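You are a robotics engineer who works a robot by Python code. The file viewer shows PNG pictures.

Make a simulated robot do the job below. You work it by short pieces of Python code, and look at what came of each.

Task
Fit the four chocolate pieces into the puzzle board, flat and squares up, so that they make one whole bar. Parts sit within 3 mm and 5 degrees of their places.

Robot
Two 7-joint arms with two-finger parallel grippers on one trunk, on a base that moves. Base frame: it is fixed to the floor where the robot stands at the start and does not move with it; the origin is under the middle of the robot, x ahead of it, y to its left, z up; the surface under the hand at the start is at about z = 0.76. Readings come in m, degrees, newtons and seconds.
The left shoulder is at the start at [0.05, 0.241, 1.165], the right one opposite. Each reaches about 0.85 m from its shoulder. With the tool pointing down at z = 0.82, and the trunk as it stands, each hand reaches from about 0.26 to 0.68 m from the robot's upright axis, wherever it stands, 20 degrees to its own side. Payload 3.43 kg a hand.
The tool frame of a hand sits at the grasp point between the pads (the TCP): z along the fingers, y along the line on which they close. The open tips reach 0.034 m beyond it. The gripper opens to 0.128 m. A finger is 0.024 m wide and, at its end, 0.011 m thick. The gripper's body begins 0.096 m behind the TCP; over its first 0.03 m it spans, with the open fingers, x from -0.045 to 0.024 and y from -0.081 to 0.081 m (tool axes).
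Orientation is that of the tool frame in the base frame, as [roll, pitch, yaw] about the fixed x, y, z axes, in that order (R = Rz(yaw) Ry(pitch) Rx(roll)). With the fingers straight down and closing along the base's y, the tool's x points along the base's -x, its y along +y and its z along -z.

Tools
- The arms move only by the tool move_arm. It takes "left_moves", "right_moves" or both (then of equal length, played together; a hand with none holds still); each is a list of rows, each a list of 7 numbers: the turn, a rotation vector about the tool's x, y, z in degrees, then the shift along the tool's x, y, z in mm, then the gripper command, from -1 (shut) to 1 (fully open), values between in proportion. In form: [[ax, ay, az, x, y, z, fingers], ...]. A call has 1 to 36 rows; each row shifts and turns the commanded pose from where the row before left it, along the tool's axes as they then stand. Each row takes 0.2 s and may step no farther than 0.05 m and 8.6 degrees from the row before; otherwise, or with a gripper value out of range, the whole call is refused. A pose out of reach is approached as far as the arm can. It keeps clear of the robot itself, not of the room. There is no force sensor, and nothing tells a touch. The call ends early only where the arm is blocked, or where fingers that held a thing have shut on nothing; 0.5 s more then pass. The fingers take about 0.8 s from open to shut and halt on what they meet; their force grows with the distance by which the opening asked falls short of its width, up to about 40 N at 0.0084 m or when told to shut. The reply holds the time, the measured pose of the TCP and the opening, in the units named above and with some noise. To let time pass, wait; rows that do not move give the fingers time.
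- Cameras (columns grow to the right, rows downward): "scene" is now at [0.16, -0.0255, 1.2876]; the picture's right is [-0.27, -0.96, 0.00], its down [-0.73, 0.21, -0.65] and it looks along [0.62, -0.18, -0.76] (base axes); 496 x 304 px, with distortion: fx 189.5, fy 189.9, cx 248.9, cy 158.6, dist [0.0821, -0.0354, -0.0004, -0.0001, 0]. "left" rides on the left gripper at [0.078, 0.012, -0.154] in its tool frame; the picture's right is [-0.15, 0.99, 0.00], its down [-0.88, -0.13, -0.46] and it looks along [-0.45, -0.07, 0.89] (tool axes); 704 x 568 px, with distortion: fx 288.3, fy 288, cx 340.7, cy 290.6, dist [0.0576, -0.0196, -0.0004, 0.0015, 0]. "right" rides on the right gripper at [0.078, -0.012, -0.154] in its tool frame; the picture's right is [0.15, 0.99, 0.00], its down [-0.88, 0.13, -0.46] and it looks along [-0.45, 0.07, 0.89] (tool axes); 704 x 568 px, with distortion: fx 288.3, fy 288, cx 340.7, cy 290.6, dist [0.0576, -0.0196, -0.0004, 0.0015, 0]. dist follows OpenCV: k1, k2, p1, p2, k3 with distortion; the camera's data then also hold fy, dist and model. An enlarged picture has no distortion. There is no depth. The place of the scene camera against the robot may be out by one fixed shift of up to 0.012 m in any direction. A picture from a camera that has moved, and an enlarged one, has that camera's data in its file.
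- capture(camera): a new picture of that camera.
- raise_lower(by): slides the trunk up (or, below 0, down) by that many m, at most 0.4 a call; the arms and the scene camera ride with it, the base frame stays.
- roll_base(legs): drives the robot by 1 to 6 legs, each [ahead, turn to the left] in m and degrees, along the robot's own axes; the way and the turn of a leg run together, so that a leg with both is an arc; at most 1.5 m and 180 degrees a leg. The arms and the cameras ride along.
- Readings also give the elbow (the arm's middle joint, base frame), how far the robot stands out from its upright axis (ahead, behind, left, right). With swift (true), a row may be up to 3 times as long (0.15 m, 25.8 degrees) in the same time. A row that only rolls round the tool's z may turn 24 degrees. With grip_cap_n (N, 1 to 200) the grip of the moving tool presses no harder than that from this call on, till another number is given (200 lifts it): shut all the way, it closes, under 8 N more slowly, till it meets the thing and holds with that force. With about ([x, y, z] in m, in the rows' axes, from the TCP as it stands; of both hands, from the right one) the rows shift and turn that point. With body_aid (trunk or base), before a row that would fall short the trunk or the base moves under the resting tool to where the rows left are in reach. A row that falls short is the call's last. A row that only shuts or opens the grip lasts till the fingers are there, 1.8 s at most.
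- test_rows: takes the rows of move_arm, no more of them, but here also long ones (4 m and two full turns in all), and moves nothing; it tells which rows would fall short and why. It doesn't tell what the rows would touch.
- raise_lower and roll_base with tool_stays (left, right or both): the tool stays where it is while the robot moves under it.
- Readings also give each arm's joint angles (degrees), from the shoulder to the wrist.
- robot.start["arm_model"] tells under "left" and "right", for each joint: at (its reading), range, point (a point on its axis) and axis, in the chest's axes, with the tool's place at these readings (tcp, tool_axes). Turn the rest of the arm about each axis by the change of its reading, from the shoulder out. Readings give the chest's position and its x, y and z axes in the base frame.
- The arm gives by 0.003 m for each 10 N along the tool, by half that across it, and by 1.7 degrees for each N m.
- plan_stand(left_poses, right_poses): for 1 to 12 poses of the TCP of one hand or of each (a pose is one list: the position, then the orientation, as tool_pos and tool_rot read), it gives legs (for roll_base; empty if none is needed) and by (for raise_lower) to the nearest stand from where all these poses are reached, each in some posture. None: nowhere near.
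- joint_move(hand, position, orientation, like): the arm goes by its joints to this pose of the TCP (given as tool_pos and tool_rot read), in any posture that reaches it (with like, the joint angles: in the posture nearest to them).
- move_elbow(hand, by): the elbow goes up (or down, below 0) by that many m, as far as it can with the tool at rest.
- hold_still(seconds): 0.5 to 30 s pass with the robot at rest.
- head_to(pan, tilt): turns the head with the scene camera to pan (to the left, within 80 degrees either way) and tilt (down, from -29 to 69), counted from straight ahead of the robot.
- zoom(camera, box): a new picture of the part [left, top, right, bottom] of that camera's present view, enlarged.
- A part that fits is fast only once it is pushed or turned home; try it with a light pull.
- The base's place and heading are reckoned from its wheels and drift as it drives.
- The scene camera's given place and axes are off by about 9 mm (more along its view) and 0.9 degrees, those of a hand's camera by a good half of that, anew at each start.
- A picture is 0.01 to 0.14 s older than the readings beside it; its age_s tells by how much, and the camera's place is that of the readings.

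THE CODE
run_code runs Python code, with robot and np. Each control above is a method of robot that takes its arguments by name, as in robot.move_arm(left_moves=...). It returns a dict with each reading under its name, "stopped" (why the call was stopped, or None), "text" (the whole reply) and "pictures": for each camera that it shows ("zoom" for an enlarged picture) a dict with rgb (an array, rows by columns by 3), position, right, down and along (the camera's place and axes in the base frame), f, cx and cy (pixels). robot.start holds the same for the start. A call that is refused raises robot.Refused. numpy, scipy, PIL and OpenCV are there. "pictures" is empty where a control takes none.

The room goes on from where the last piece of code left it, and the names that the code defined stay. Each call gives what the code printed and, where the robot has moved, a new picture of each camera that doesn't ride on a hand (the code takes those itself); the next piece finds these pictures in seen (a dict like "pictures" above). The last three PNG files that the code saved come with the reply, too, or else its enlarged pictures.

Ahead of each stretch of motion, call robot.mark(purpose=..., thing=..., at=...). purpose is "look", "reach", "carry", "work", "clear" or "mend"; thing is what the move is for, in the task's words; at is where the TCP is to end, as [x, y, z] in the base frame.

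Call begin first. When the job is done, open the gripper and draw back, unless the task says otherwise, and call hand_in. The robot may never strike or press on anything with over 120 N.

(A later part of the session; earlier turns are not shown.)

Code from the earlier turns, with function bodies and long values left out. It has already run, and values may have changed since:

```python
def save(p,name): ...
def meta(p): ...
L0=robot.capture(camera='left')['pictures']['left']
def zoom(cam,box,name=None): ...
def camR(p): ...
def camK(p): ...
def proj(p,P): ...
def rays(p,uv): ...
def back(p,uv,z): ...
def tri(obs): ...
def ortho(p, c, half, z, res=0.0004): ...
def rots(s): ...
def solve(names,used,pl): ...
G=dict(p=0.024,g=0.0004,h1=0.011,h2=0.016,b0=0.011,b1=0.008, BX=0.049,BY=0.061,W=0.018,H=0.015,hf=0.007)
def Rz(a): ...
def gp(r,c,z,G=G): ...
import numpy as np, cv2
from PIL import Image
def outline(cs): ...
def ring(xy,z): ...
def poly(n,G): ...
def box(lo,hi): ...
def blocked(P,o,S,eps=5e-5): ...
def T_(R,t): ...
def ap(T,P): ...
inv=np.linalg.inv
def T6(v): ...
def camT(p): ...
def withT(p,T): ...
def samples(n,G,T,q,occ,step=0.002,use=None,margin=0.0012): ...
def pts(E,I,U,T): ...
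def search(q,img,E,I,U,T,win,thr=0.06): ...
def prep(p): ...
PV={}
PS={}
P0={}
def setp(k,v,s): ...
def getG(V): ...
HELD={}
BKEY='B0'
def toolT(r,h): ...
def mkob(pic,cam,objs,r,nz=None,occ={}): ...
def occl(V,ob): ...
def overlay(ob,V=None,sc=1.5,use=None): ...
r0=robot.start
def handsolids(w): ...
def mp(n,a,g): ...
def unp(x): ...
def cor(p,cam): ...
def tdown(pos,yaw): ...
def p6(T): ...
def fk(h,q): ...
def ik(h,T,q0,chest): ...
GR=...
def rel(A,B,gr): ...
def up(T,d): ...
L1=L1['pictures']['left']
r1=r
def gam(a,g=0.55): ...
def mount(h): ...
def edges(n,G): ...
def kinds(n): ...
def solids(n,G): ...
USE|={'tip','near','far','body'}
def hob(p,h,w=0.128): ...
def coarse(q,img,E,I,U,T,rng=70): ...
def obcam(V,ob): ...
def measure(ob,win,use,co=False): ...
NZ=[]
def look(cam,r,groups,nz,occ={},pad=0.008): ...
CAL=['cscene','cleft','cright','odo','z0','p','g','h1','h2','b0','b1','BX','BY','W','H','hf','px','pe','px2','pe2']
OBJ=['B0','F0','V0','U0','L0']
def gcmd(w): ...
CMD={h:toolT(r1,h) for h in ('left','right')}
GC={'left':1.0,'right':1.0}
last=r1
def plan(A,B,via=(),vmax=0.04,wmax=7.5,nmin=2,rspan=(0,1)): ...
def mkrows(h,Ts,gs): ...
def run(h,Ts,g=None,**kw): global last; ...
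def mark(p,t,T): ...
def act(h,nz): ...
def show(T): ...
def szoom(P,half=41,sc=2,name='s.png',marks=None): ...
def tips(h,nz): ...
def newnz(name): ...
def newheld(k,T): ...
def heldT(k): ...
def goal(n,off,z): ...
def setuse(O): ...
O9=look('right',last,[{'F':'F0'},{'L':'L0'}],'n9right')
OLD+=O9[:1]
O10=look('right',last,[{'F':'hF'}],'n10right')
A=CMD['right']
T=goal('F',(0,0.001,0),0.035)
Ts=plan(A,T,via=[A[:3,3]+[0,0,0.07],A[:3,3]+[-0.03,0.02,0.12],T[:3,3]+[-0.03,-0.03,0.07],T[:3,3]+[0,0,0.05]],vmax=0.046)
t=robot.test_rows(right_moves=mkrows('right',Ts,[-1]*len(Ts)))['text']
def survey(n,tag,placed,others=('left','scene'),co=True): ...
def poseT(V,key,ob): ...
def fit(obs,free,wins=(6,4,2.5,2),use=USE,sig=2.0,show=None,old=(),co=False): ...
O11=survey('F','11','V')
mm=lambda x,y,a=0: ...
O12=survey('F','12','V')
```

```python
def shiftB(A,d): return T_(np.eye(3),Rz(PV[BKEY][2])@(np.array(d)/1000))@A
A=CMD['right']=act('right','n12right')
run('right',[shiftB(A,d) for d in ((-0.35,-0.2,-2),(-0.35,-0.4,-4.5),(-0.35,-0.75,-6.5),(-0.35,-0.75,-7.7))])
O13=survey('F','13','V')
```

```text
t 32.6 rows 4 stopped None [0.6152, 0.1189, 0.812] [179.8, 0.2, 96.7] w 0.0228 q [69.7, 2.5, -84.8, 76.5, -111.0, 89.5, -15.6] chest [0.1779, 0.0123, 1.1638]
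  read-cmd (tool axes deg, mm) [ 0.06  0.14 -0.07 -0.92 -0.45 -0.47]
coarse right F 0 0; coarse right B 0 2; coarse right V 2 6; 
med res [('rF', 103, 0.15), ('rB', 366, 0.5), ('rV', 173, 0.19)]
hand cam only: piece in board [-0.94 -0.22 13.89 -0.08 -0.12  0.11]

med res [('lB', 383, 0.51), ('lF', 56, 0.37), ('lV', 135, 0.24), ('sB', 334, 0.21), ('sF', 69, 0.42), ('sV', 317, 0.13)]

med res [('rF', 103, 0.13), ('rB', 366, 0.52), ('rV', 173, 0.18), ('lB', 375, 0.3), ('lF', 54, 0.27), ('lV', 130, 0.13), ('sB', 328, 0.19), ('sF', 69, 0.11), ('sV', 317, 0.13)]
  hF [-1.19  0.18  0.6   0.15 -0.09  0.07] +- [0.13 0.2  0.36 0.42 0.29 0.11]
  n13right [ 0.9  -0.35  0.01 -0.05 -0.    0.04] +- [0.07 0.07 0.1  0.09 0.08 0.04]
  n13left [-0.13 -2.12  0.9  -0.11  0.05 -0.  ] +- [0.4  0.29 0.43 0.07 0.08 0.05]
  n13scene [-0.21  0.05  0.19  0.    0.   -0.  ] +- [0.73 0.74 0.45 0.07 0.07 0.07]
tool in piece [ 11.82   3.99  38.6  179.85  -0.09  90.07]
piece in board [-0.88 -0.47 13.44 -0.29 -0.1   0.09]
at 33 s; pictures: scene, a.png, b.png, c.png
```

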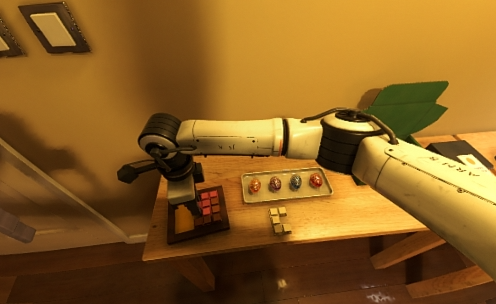

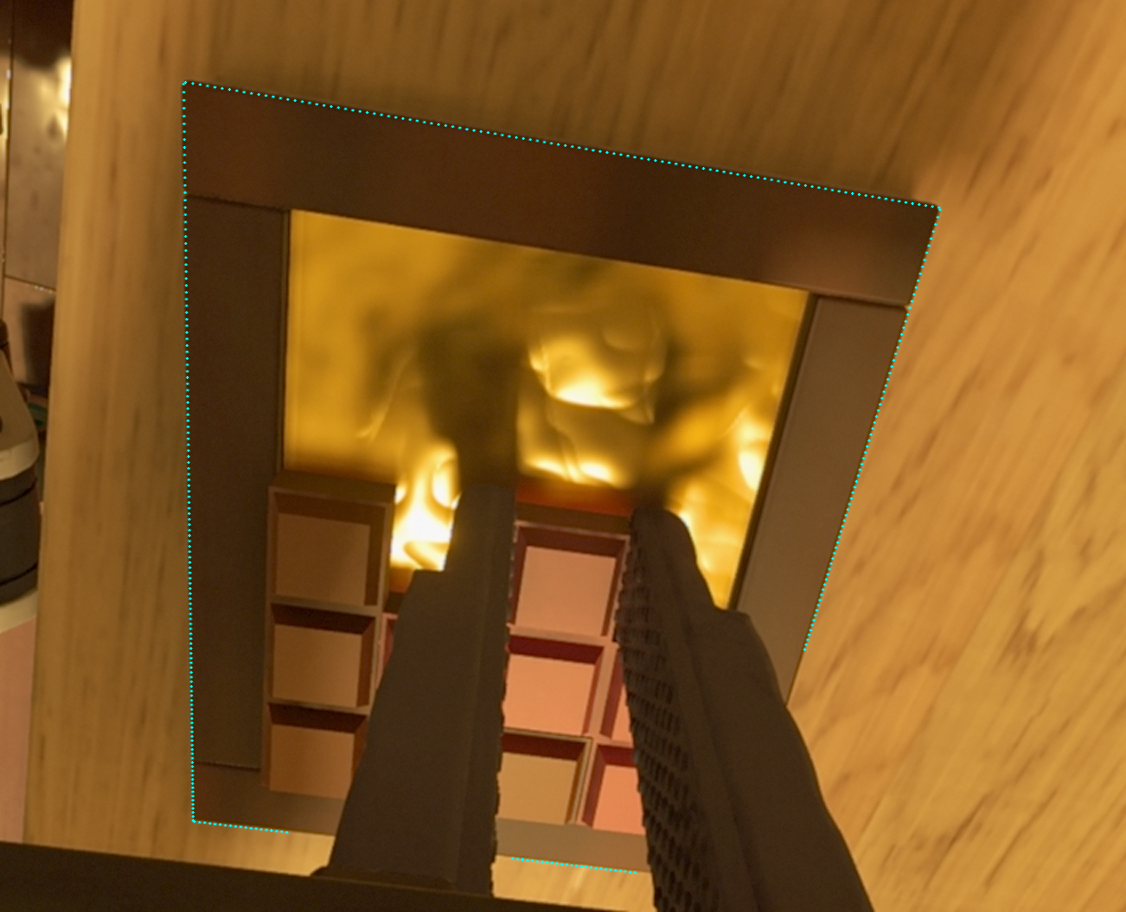

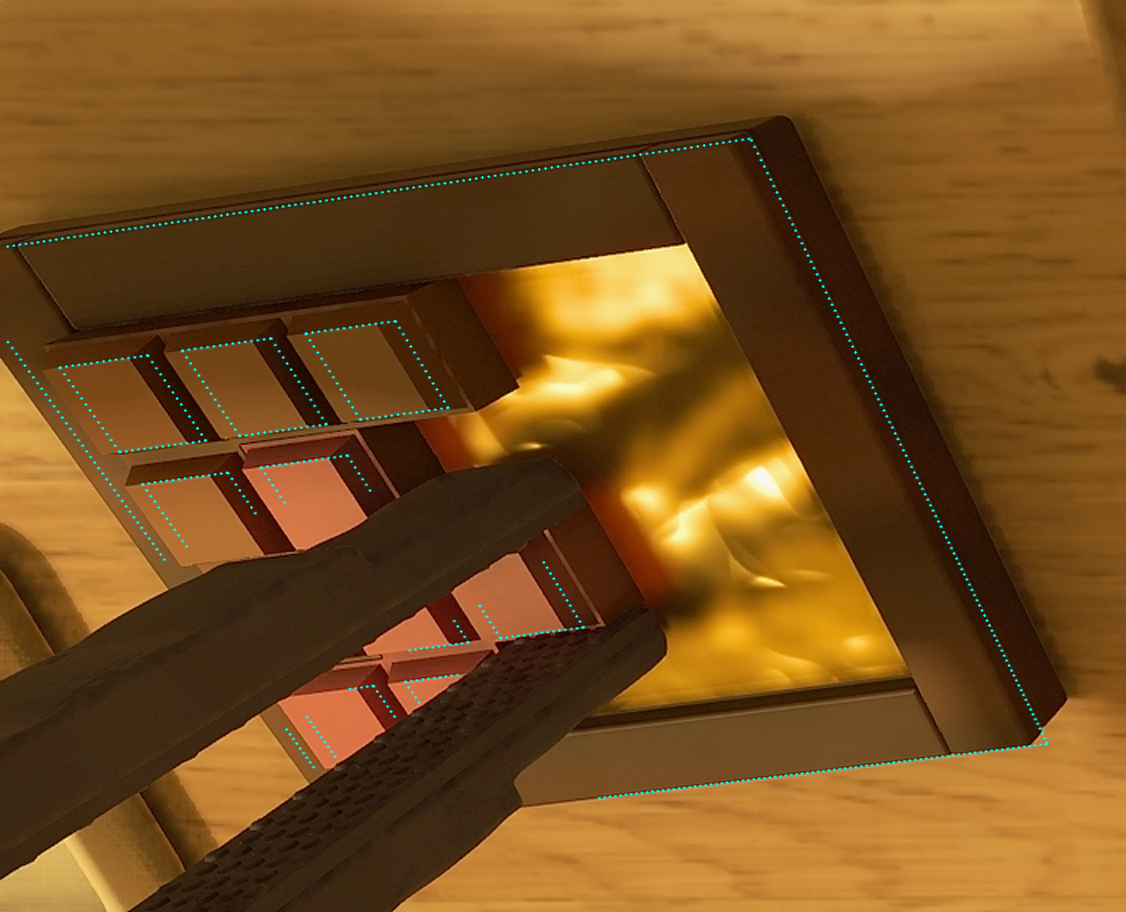

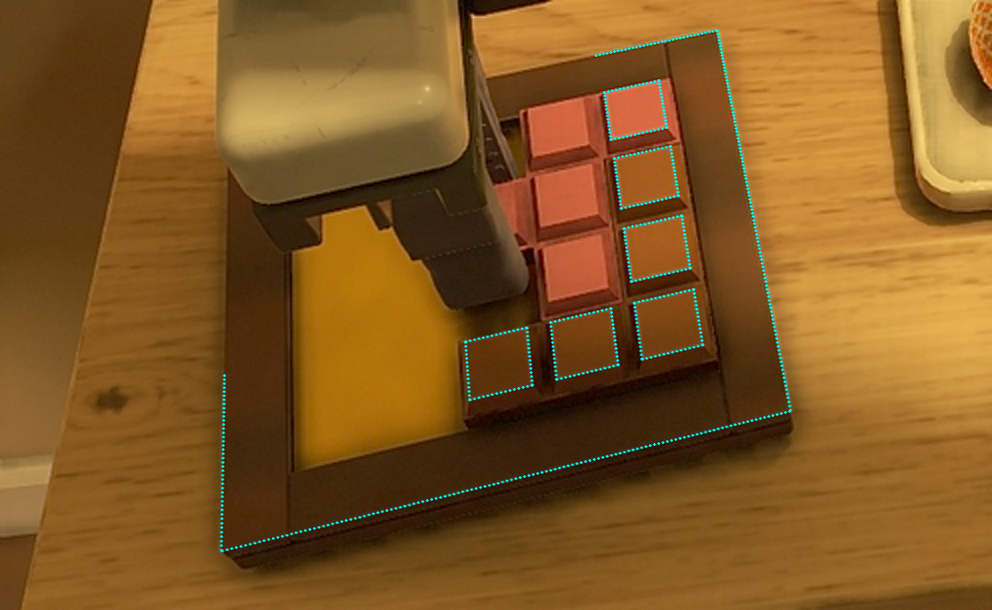

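```python
q=withT(L1,toolT(r1,'left')@T6(PV['n1left'])@mount('left')@T6(PV['cleft']))
q2=withT(L0,toolT(r0,'left')@T6(PV['n0left'])@mount('left')@T6(PV['cleft']))
ims=[]
GR['U']=tdown([0.012,0.0265,0.040],-90); Tg=poseT(PV,'U0',None)@GR['U']
for qq in (q,q2):
    im=ortho(qq,(0.58,-0.09),0.08,0.773,0.00025).copy()
    for s in (-1,1):
        P=ap(Tg,[[a*0.012,s*(0.041+b*0.011),0] for a,b in ((1,0),(1,1),(-1,1),(-1,0))])
        cv2.polylines(im,[np.c_[(-0.01-P[:,1])/0.00025,(0.66-P[:,0])/0.00025].astype('i4')],True,(0,0,255),1)
    ims.append(im)
Image.fromarray(np.hstack(ims)).save('a.png')
```

```text
at 33 s; pictures: a.png
```

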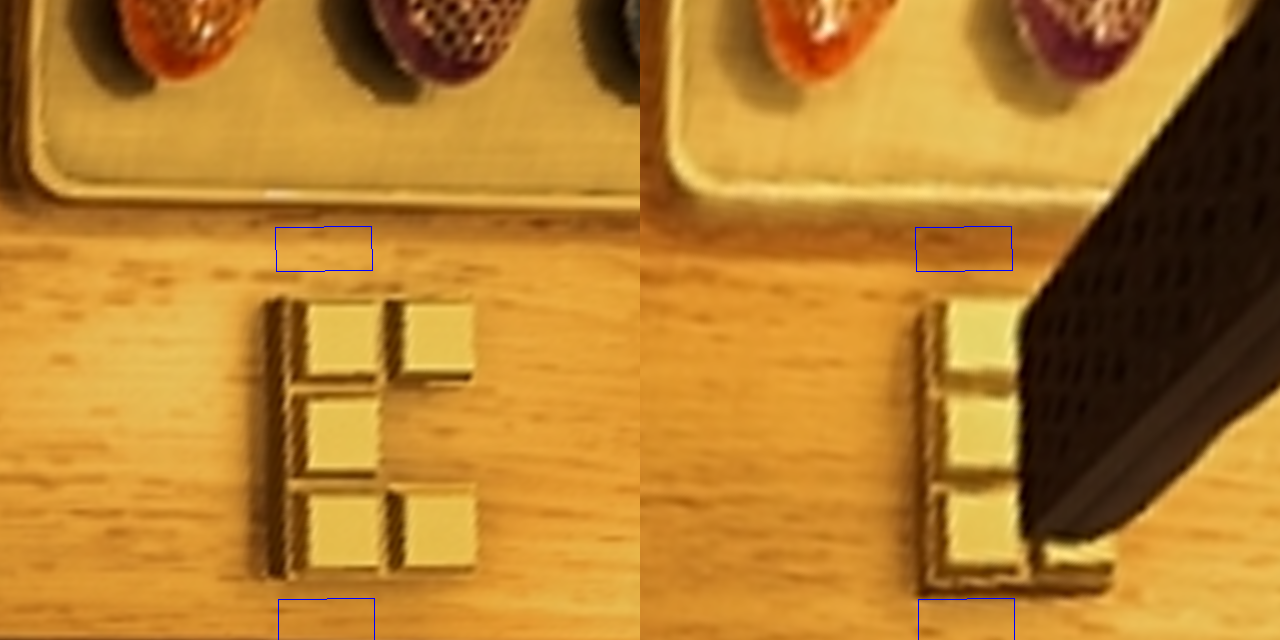

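```python
A=CMD['right']=act('right','n13right')
A1=shiftB(A,(0.6,0,0))
mark('clear','pink chocolate piece',up(A1,0.03))
run('right',[A1,A1],[-1,gcmd(0.032)])
assert last['right_gripper_width']>0.029
T=up(Tg,0.025)
mark('reach','white chocolate piece',Tg)
Ts=plan(A1,T,via=[A1[:3,3]+[0,0,0.06],A1[:3,3]+[0,0,0.09],T[:3,3]+[0,0,0.06]],vmax=0.04,rspan=(0.15,0.9))
gs=[gcmd(0.032)]*2+[gcmd(0.082)]*(len(Ts)-2)
print(np.round([t[:3,3]-A1[:3,3] for t in Ts],3).tolist())
t=robot.test_rows(right_moves=mkrows('right',Ts,gs))['text']; print(t); assert 'every row' in t
run('right',Ts,gs)
setp('iF',[-0.0005,-0.0005,0],[.003,.003,3]); INS=['iV','iF']; oc={'B':'B0','V':'iV','F':'iF'}
O14=look('right',last,[{'U':'U0'}],'n14right'); save(look.full,'a.png')
O14+=look('left',last,[oc],'n14left')+look('scene',last,[oc],'n14scene')
for o in O14[1:]: o['use']={'it','ot','ob','top','ft','fs'}
fit(O14,INS+CAL+OBJ+NZ,old=OLD+O11[1:3]+O12[1:3],co=True,wins=(6,4,3,2),show=['cright','z0','p','U0','B0','hf','n14right']+INS)
print('tool in piece',show(inv(poseT(PV,'U0',None))@act('right','n14right')))
Image.fromarray(np.hstack([overlay(o,sc=1) for o in O14[:2]])).save('b.png'); Image.fromarray(overlay(O14[2],sc=2,use={'ot'})).save('c.png')
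```

```text
t 33.3 rows 2 stopped None [0.6155, 0.1195, 0.8123] [-179.9, 0.3, 96.4] w 0.0314 q [69.6, 2.3, -84.8, 76.1, -110.9, 89.5, -15.5] chest [0.1783, 0.0123, 1.1637]
  read-cmd (tool axes deg, mm) [ 0.35 -0.1   0.26 -0.34  0.12 -0.31]
[[-0.0, -0.0, 0.006], [-0.0, -0.001, 0.024], [-0.004, -0.013, 0.05], [-0.013, -0.043, 0.065], [-0.023, -0.077, 0.068], [-0.034, -0.111, 0.066], [-0.044, -0.145, 0.06], [-0.054, -0.177, 0.049], [-0.061, -0.201, 0.033], [-0.064, -0.21, 0.019], [-0.064, -0.211, 0.013]]
every row is in reach
t 36.0 rows 11 stopped None [0.5501, -0.0919, 0.8246] [179.9, 0.0, 90.2] w 0.0822 q [63.2, 43.9, -81.0, 121.6, -111.4, 91.5, -6.5] chest [0.1782, 0.0123, 1.1639]
  read-cmd (tool axes deg, mm) [-0.1  -0.    0.22 -0.59 -1.1   0.35]
coarse right U 0 -4; coarse left B -10 4; coarse left V -10 2; coarse left F -8 4; coarse scene B 0 2; coarse scene V 0 0; coarse scene F 0 0; 
med res [('rU', 378, 0.12), ('lB', 460, 0.69), ('lV', 284, 0.24), ('lF', 292, 0.18), ('sB', 513, 0.19), ('sV', 338, 0.13), ('sF', 317, 0.12)]
  iV [-0.57 -0.41 -0.1 ] +- [0.04 0.04 0.03]
  iF [ 0.08  0.15 -0.29] +- [0.08 0.08 0.12]
  cright [-4.64  0.43 -6.55 -0.56 -0.1  -0.05] +- [0.16 0.19 0.56 0.05 0.04 0.04]
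  z0 [760.45] +- [0.6]
  p [23.98] +- [0.02]
  hf [13.28] +- [0.08]
  B0 [604.29 114.29   6.53] +- [0.34 0.28 0.05]
  U0 [ 539.41 -118.22    0.43] +- [0.34 0.33 0.06]
  n14right [-0.8   0.13 -0.85  0.01 -0.02 -0.03] +- [0.35 0.33 0.25 0.1  0.1  0.07]
tool in piece [ 11.01  25.44  65.   179.91   0.02  89.81]
Traceback (most recent call last):
  File "code31", line 19, in <module>
    Image.fromarray(np.hstack([overlay(o,sc=1) for o in O14[:2]])).save('b.png'); Image.fromarray(overlay(O14[2],sc=2,use={'ot'})).save('c.png')
                                                                                                  ~~~~~~~^^^^^^^^^^^^^^^^^^^^^^^^
  File "code8", line 131, in overlay
    T=poseT(V,k,ob); I,U=samples(n,g,T,q,oc,step=0.0012,margin=0.0001,use=use)
                         ~~~~~~~^^^^^^^^^^^^^^^^^^^^^^^^^^^^^^^^^^^^^^^^^^^^^^
IndexError: arrays used as indices must be of integer (or boolean) type
at 36 s; pictures: scene, a.png, b.png
```

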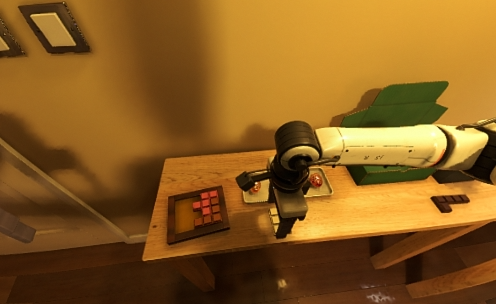

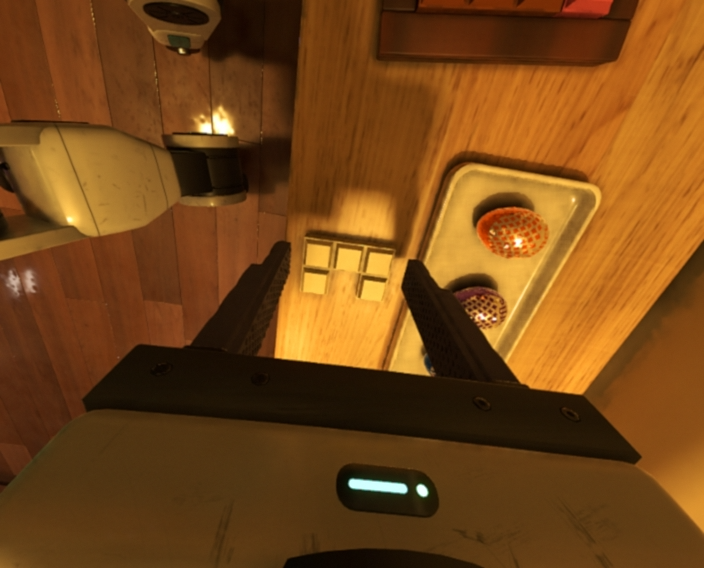

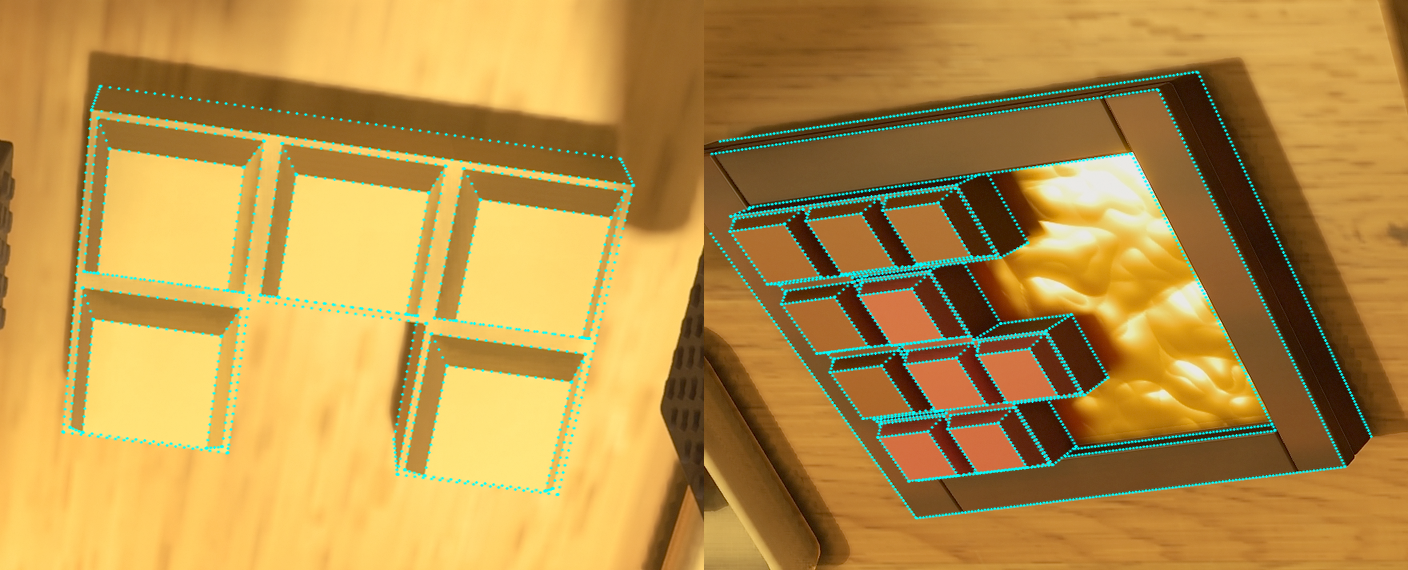

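```python
_samples=samples
def samples(n,G,T,q,occ,step=0.002,use=None,margin=0.0012):
    if use is not None and not (set(kinds(n))&set(use)): return np.zeros(0,int),np.zeros(0)
    return _samples(n,G,T,q,occ,step,use,margin)
OLD+=O11[1:3]+O12[1:3]+O14
GR['U']=tdown([0.0118,0.026,0.0402],-90)
CMD['right']=act('right','n14right'); T=poseT(PV,'U0',None)@GR['U']
Ts=plan(CMD['right'],T,via=[T[:3,3]+[0,0,0.015]],vmax=0.01)
run('right',Ts+[T,T],[GC['right']]*(len(Ts)+1)+[-1],grip_cap_n=18)
newheld('hU',inv(GR['U']))
O15=look('right',last,[{'U':'hU'}],'n15right')
fit(O15,['hU'],co=True,wins=(6,4,3,2))
print('tool in piece',show(inv(heldT('hU'))))
Image.fromarray(np.hstack([look.full['rgb'],overlay(O15[0],sc=1)[:568]])).save('b.png')
```

```text
t 38.4 rows 6 stopped None [0.5502, -0.0914, 0.7996] [-180.0, 0.1, 90.2] w 0.0705 q [60.8, 43.2, -82.8, 119.3, -114.7, 89.0, -7.4] chest [0.1782, 0.0124, 1.1639]
  read-cmd (tool axes deg, mm) [ 0.   -0.1   0.23  0.74 -0.81  1.05]
coarse right U -2 4; 
med res [('rU', 329, 0.11)]
  hU [-0.56 -0.23 -0.3  -0.05  0.19 -0.2 ] +- [0.09 0.09 0.18 0.15 0.19 0.07]
tool in piece [  12.04   26.56   39.9  -179.95    0.19   89.8 ]
at 38 s; pictures: scene, b.png
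```

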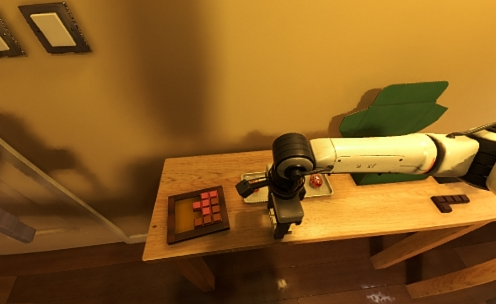

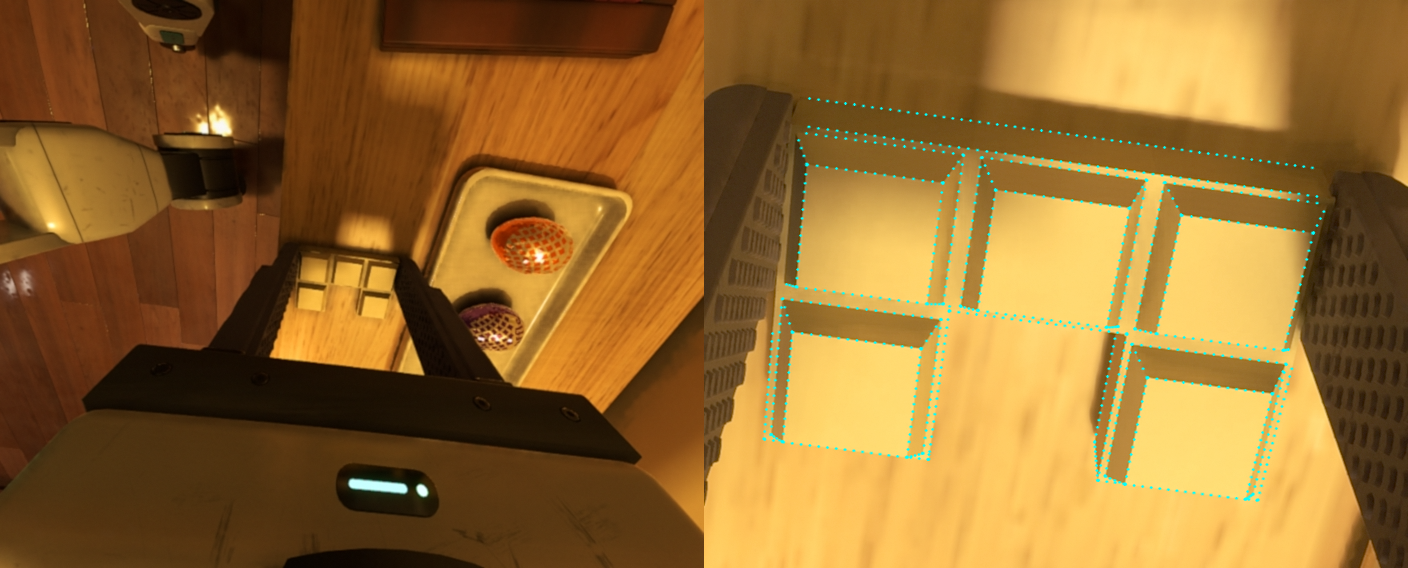

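```python
A=CMD['right']; T=goal('U',mm(0,0.8,-0.2),0.031)
mark('carry','white chocolate piece',goal('U',(0,0,0),0.0135))
Ts=plan(A,T,via=[A[:3,3]+[0,0,0.06],A[:3,3]+[0,0.01,0.10],T[:3,3]+[0,0,0.05],T[:3,3]+[0,0,0.035]],vmax=0.036,rspan=(0.1,0.85))
print(np.round([t[:3,3]-T[:3,3] for t in Ts],3).tolist())
t=robot.test_rows(right_moves=mkrows('right',Ts,[-1]*len(Ts)))['text']; print(t); assert 'every row' in t
run('right',Ts)
O16=survey('U','16','VF')
```

```text
[[-0.062, -0.235, -0.025], [-0.062, -0.233, -0.008], [-0.059, -0.221, 0.017], [-0.052, -0.193, 0.035], [-0.043, -0.16, 0.043], [-0.035, -0.127, 0.046], [-0.026, -0.094, 0.046], [-0.017, -0.061, 0.043], [-0.008, -0.029, 0.036], [-0.001, -0.005, 0.022], [-0.0, -0.0, 0.006], [0.0, 0.0, 0.0]]
every row is in reach
t 41.1 rows 12 stopped None [0.6145, 0.143, 0.8292] [179.9, 0.4, 95.8] w 0.0705 q [71.4, -2.2, -83.6, 71.9, -109.9, 91.1, -15.2] chest [0.1782, 0.0124, 1.1639]
  read-cmd (tool axes deg, mm) [-0.14 -0.21  0.33  0.06  1.29  2.15]
coarse right U 0 0; coarse right B 0 0; coarse right V 0 -2; coarse right F -2 -2; 
med res [('rU', 301, 0.13), ('rB', 335, 0.43), ('rV', 161, 0.43), ('rF', 212, 0.38)]
hand cam only: piece in board [ 1.33  0.98 29.78 -0.56 -0.09 -0.49]

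med res [('lB', 339, 0.35), ('lU', 132, 0.33), ('lV', 103, 0.11), ('lF', 91, 0.3), ('sB', 362, 0.23), ('sU', 79, 0.41), ('sV', 338, 0.13), ('sF', 264, 0.17)]

med res [('rU', 301, 0.16), ('rB', 335, 0.54), ('rV', 161, 0.4), ('rF', 213, 0.34), ('lB', 330, 0.28), ('lU', 131, 0.17), ('lV', 101, 0.1), ('lF', 85, 0.2), ('sB', 360, 0.22), ('sU', 79, 0.24), ('sV', 338, 0.13), ('sF', 264, 0.14)]
  hU [-0.43 -0.25 -0.37 -0.04  0.04 -0.19] +- [0.08 0.09 0.17 0.15 0.17 0.07]
  n16right [ 0.41  0.14 -0.89  0.06 -0.11 -0.03] +- [0.08 0.09 0.12 0.08 0.07 0.04]
  n16left [ 0.11 -1.42  0.87 -0.14  0.04 -0.  ] +- [0.35 0.27 0.43 0.07 0.08 0.05]
  n16scene [-0.1   0.02  0.06 -0.01  0.   -0.01] +- [0.72 0.73 0.42 0.07 0.07 0.07]
tool in piece [  12.05   26.43   39.83 -179.96    0.04   89.81]
piece in board [ 1.33  1.13 30.01 -0.48 -0.08 -0.51]
at 41 s; pictures: scene, a.png, b.png, c.png
```

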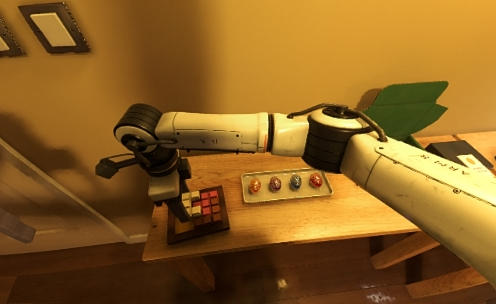

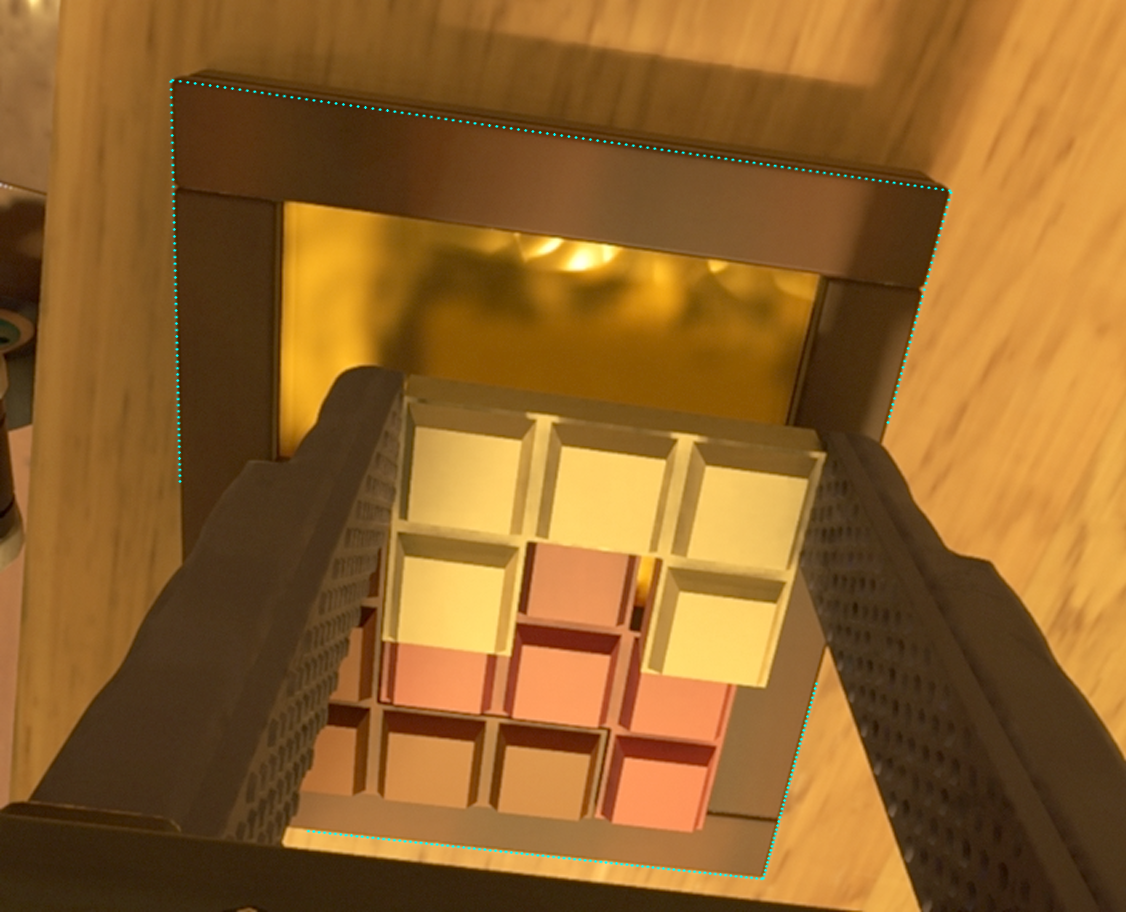

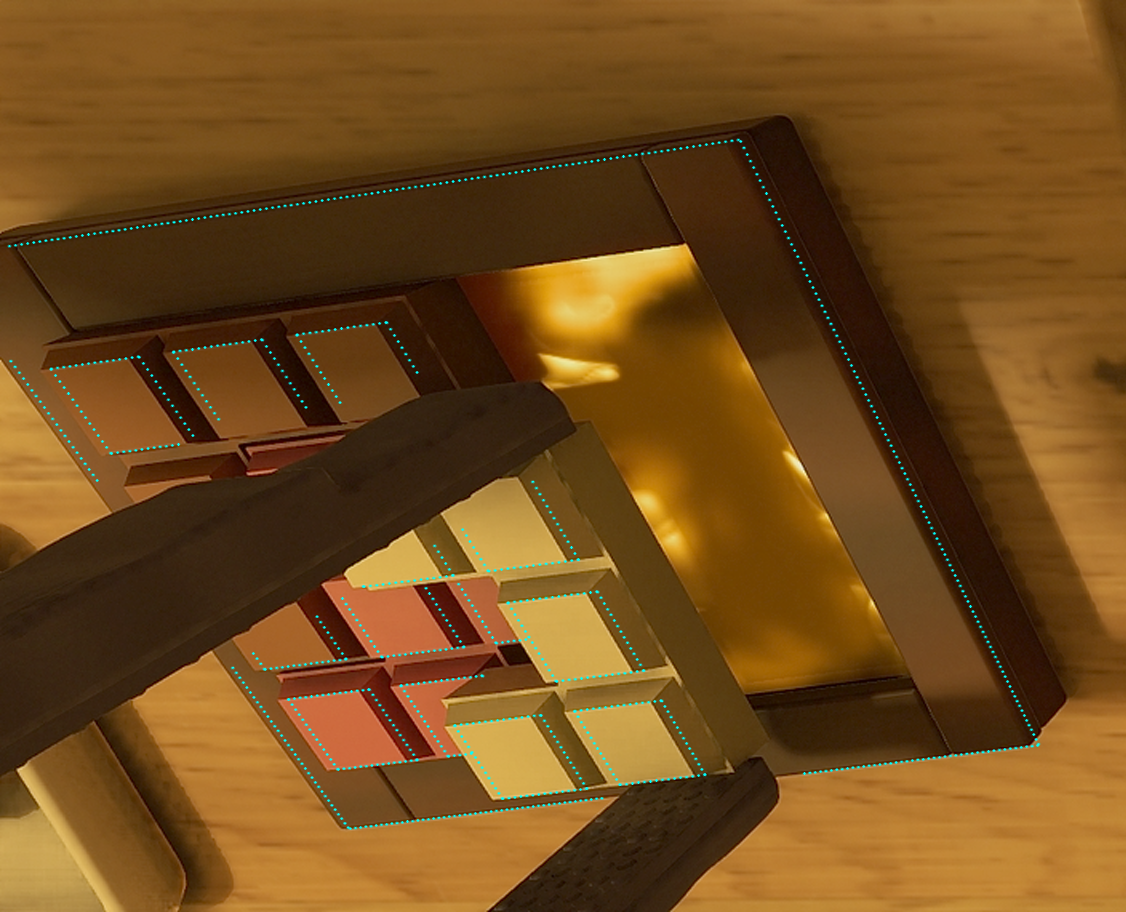

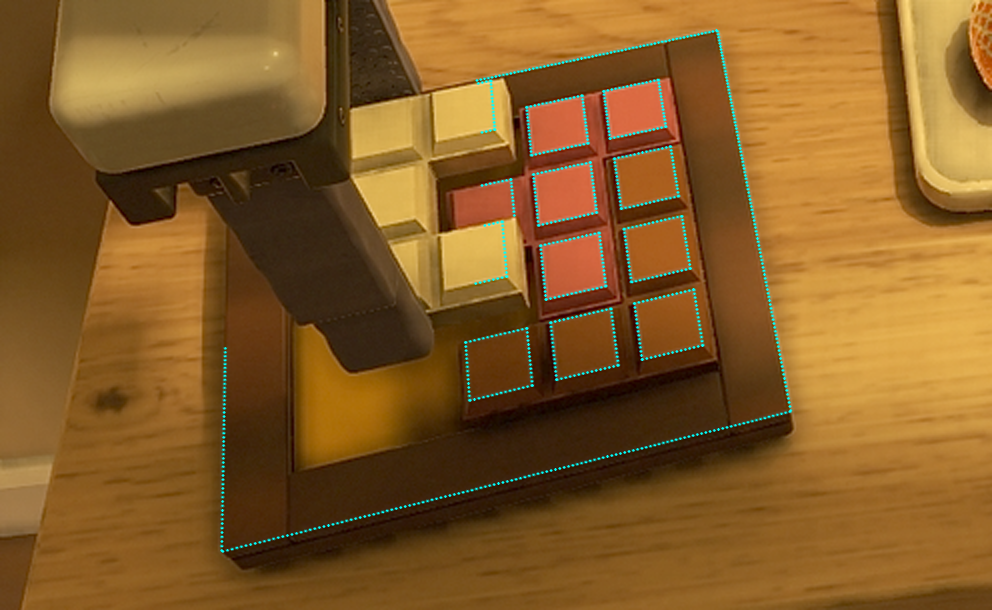

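```python
fit(O16,['hU','n16right','n16left','n16scene','n14left','n14scene']+INS,old=O14[1:],wins=(3,2,2),show=INS)
X=inv(poseT(PV,BKEY,None))@poseT(PV,'hU',O16[0]); print(show(X))
def adj(A,d,yaw=0):
    c=poseT(PV,BKEY,None)[:3,3]; return shiftB(T_(Rz(yaw),c-Rz(yaw)@c)@A,d)
A=CMD['right']=act('right','n16right'); dx=(PV['iF'][0]-X[0,3])*1000; dyaw=PV['iF'][2]*0.7-show(X)[5]; print(dx,dyaw)
run('right',[adj(A,(dx*0.8,0,-2),dyaw*0.7),adj(A,(dx,-0.1,-4.2),dyaw)])
O17=survey('U','17','VF')
```

```text
med res [('rU', 301, 0.14), ('rB', 335, 0.29), ('rV', 160, 0.21), ('rF', 214, 0.18), ('lB', 330, 0.29), ('lU', 131, 0.17), ('lV', 96, 0.13), ('lF', 85, 0.2), ('sB', 359, 0.26), ('sU', 79, 0.18), ('sV', 338, 0.14), ('sF', 264, 0.11)]
  iV [-0.61 -0.55 -0.06] +- [0.06 0.06 0.07]
  iF [ 0.03 -0.08 -0.36] +- [0.05 0.06 0.07]
[ 1.27  0.99 30.07 -0.48 -0.1  -0.54]
-1.2399762436698276 0.2897885459965375
t 41.8 rows 2 stopped None [0.6123, 0.1432, 0.825] [180.0, 0.4, 96.4] w 0.0705 q [71.0, -2.1, -84.0, 72.1, -110.2, 90.7, -15.4] chest [0.1782, 0.0124, 1.1639]
  read-cmd (tool axes deg, mm) [ 0.06  0.09 -0.31  0.2  -0.87  0.98]
coarse right U 0 0; coarse right B -2 2; coarse right V -2 0; coarse right F -4 0; 
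med res [('rU', 305, 0.13), ('rB', 330, 0.39), ('rV', 162, 0.22), ('rF', 253, 0.12)]
hand cam only: piece in board [-0.27  1.32 25.19 -0.6  -0.07 -0.02]

med res [('lB', 331, 0.31), ('lU', 135, 0.26), ('lV', 97, 0.25), ('lF', 120, 0.21), ('sB', 360, 0.25), ('sU', 79, 0.27), ('sV', 338, 0.15), ('sF', 270, 0.11)]

med res [('rU', 305, 0.14), ('rB', 330, 0.39), ('rV', 162, 0.21), ('rF', 253, 0.13), ('lB', 322, 0.28), ('lU', 133, 0.21), ('lV', 90, 0.18), ('lF', 109, 0.21), ('sB', 357, 0.24), ('sU', 78, 0.17), ('sV', 338, 0.13), ('sF', 270, 0.1)]
  hU [-0.41 -0.23 -0.3  -0.05 -0.05 -0.19] +- [0.08 0.09 0.17 0.15 0.17 0.07]
  n17right [ 0.37  0.47 -0.42 -0.02 -0.09  0.08] +- [0.07 0.08 0.1  0.07 0.07 0.04]
  n17left [-0.15 -1.3   0.78 -0.15  0.   -0.01] +- [0.36 0.27 0.43 0.07 0.08 0.05]
  n17scene [-0.06  0.09  0.15 -0.01  0.01  0.  ] +- [0.72 0.73 0.42 0.07 0.07 0.07]
tool in piece [  12.04   26.41   39.9  -179.95   -0.05   89.81]
piece in board [-0.27  1.39 25.31 -0.55 -0.07 -0.02]
at 42 s; pictures: scene, a.png, b.png, c.png
```

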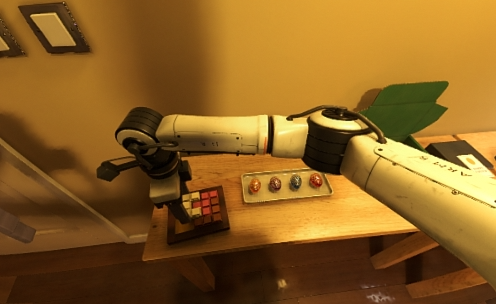

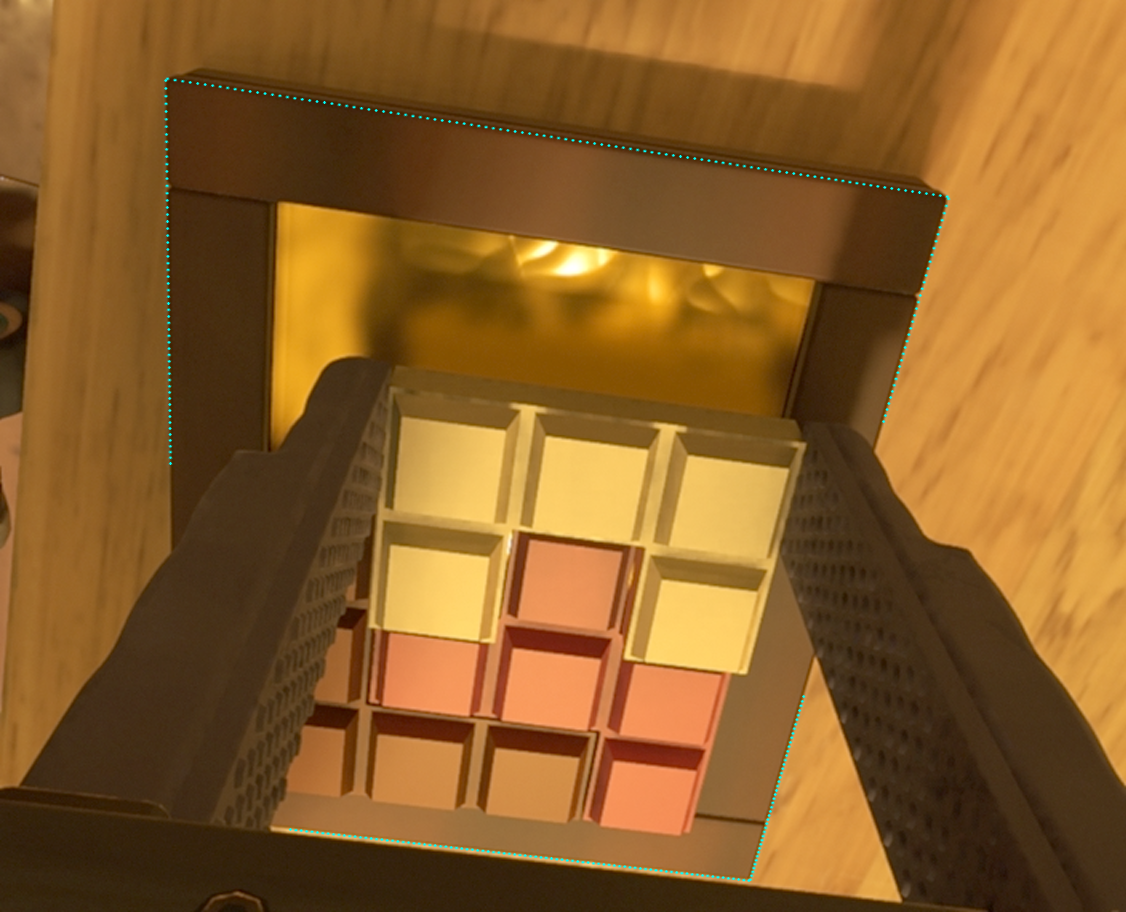

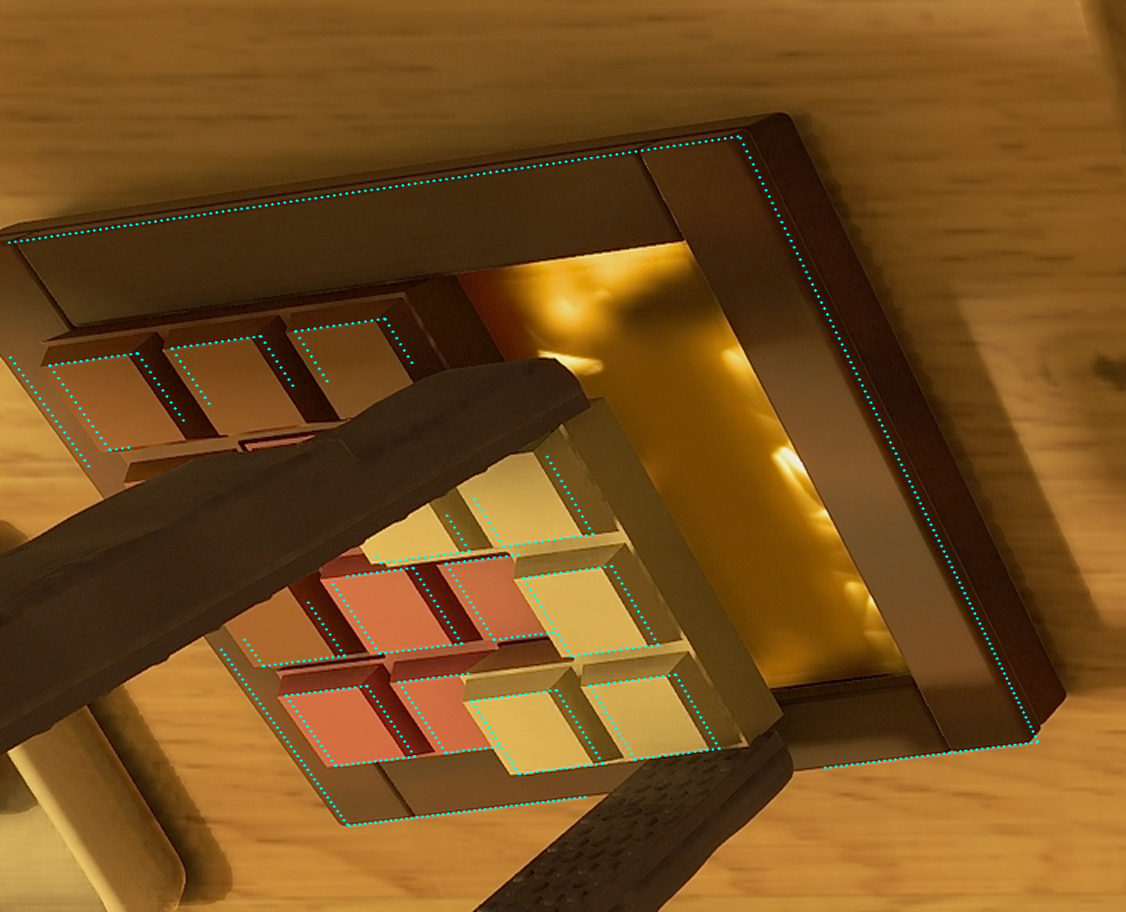

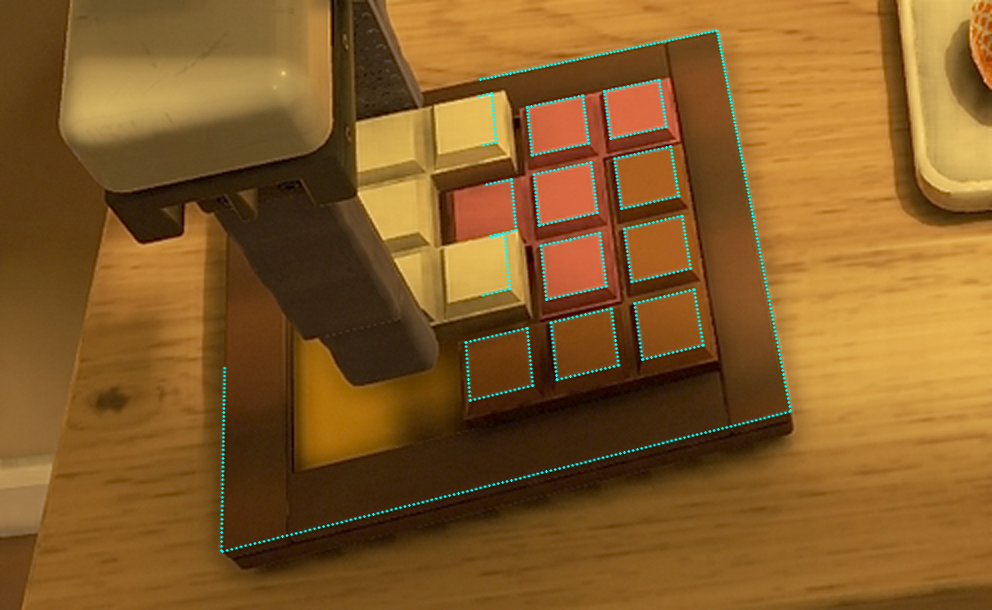

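```python
A=CMD['right']=act('right','n17right')
run('right',[adj(A,(0.25,-0.2,-1.5)),adj(A,(0.25,-0.5,-4.5))])
O18=survey('U','18','VF',others=())
X=show(inv(poseT(PV,BKEY,None))@poseT(PV,'hU',O18[0]))
if X[2]<22.5 and abs(X[3])<1.5 and abs(X[4])<1.5 and X[0]<0.7:
    A=CMD['right']=act('right','n18right'); dx=-0.1-X[0]; dy=-0.6-X[1]; dz=13.4-X[2]
    run('right',[adj(A,(dx,dy*0.5,dz*0.3)),adj(A,(dx,dy,dz*0.6)),adj(A,(dx,dy,dz*0.85)),adj(A,(dx,dy,dz))])
    O19=survey('U','19','VF')
```

```text
t 42.5 rows 2 stopped None [0.6133, 0.1417, 0.8216] [179.9, 0.4, 96.3] w 0.0705 q [70.7, -2.0, -84.2, 72.0, -110.4, 90.3, -15.6] chest [0.1782, 0.0123, 1.1639]
  read-cmd (tool axes deg, mm) [-0.08  0.09  0.02 -1.48  0.1  -0.67]
coarse right U 0 0; coarse right B 0 2; coarse right V 0 4; coarse right F 0 4; 
med res [('rU', 302, 0.13), ('rB', 304, 0.41), ('rV', 165, 0.27), ('rF', 260, 0.15)]
hand cam only: piece in board [ 0.08  0.2  21.41 -0.55 -0.12 -0.03]
tool in piece [  12.03   26.43   40.01 -179.96   -0.12   89.81]
piece in board [ 0.08  0.2  21.41 -0.55 -0.12 -0.03]
t 43.6 rows 4 stopped None [0.6125, 0.1416, 0.8139] [179.9, 0.3, 96.4] w 0.0705 q [70.1, -2.0, -84.7, 71.6, -110.8, 89.6, -15.7] chest [0.1781, 0.0123, 1.164]
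  read-cmd (tool axes deg, mm) [-0.02  0.13 -0.09 -0.01 -0.59 -0.27]
coarse right U 0 0; coarse right B 0 2; coarse right V 2 4; coarse right F 0 4; 
med res [('rU', 305, 0.14), ('rB', 279, 0.3), ('rV', 171, 0.41), ('rF', 270, 0.91)]
hand cam only: piece in board [-0.91  0.11 13.49 -0.52 -0.18  0.01]

med res [('lB', 323, 0.45), ('lU', 143, 0.28), ('lV', 93, 0.42), ('lF', 168, 0.78), ('sB', 345, 0.31), ('sU', 72, 0.15), ('sV', 337, 0.15), ('sF', 261, 0.34)]

med res [('rU', 305, 0.14), ('rB', 284, 0.3), ('rV', 169, 0.3), ('rF', 261, 0.89), ('lB', 313, 0.36), ('lU', 138, 0.19), ('lV', 86, 0.23), ('lF', 156, 0.71), ('sB', 343, 0.26), ('sU', 73, 0.13), ('sV', 337, 0.14), ('sF', 261, 0.3)]
  hU [-0.43 -0.24 -0.25 -0.06 -0.09 -0.2 ] +- [0.08 0.09 0.17 0.15 0.17 0.07]
  n19right [ 0.71 -0.33  0.12 -0.04 -0.09  0.05] +- [0.07 0.08 0.11 0.08 0.07 0.04]
  n19left [ 0.01 -1.16  0.68 -0.14  0.04 -0.01] +- [0.37 0.28 0.44 0.07 0.08 0.05]
  n19scene [-0.01  0.02 -0.06 -0.    0.01  0.  ] +- [0.72 0.73 0.43 0.07 0.07 0.07]
tool in piece [  12.04   26.43   39.95 -179.94   -0.09   89.8 ]
piece in board [-0.95  0.15 13.55 -0.47 -0.2   0.02]
at 44 s; pictures: scene, a.png, b.png, c.png
```

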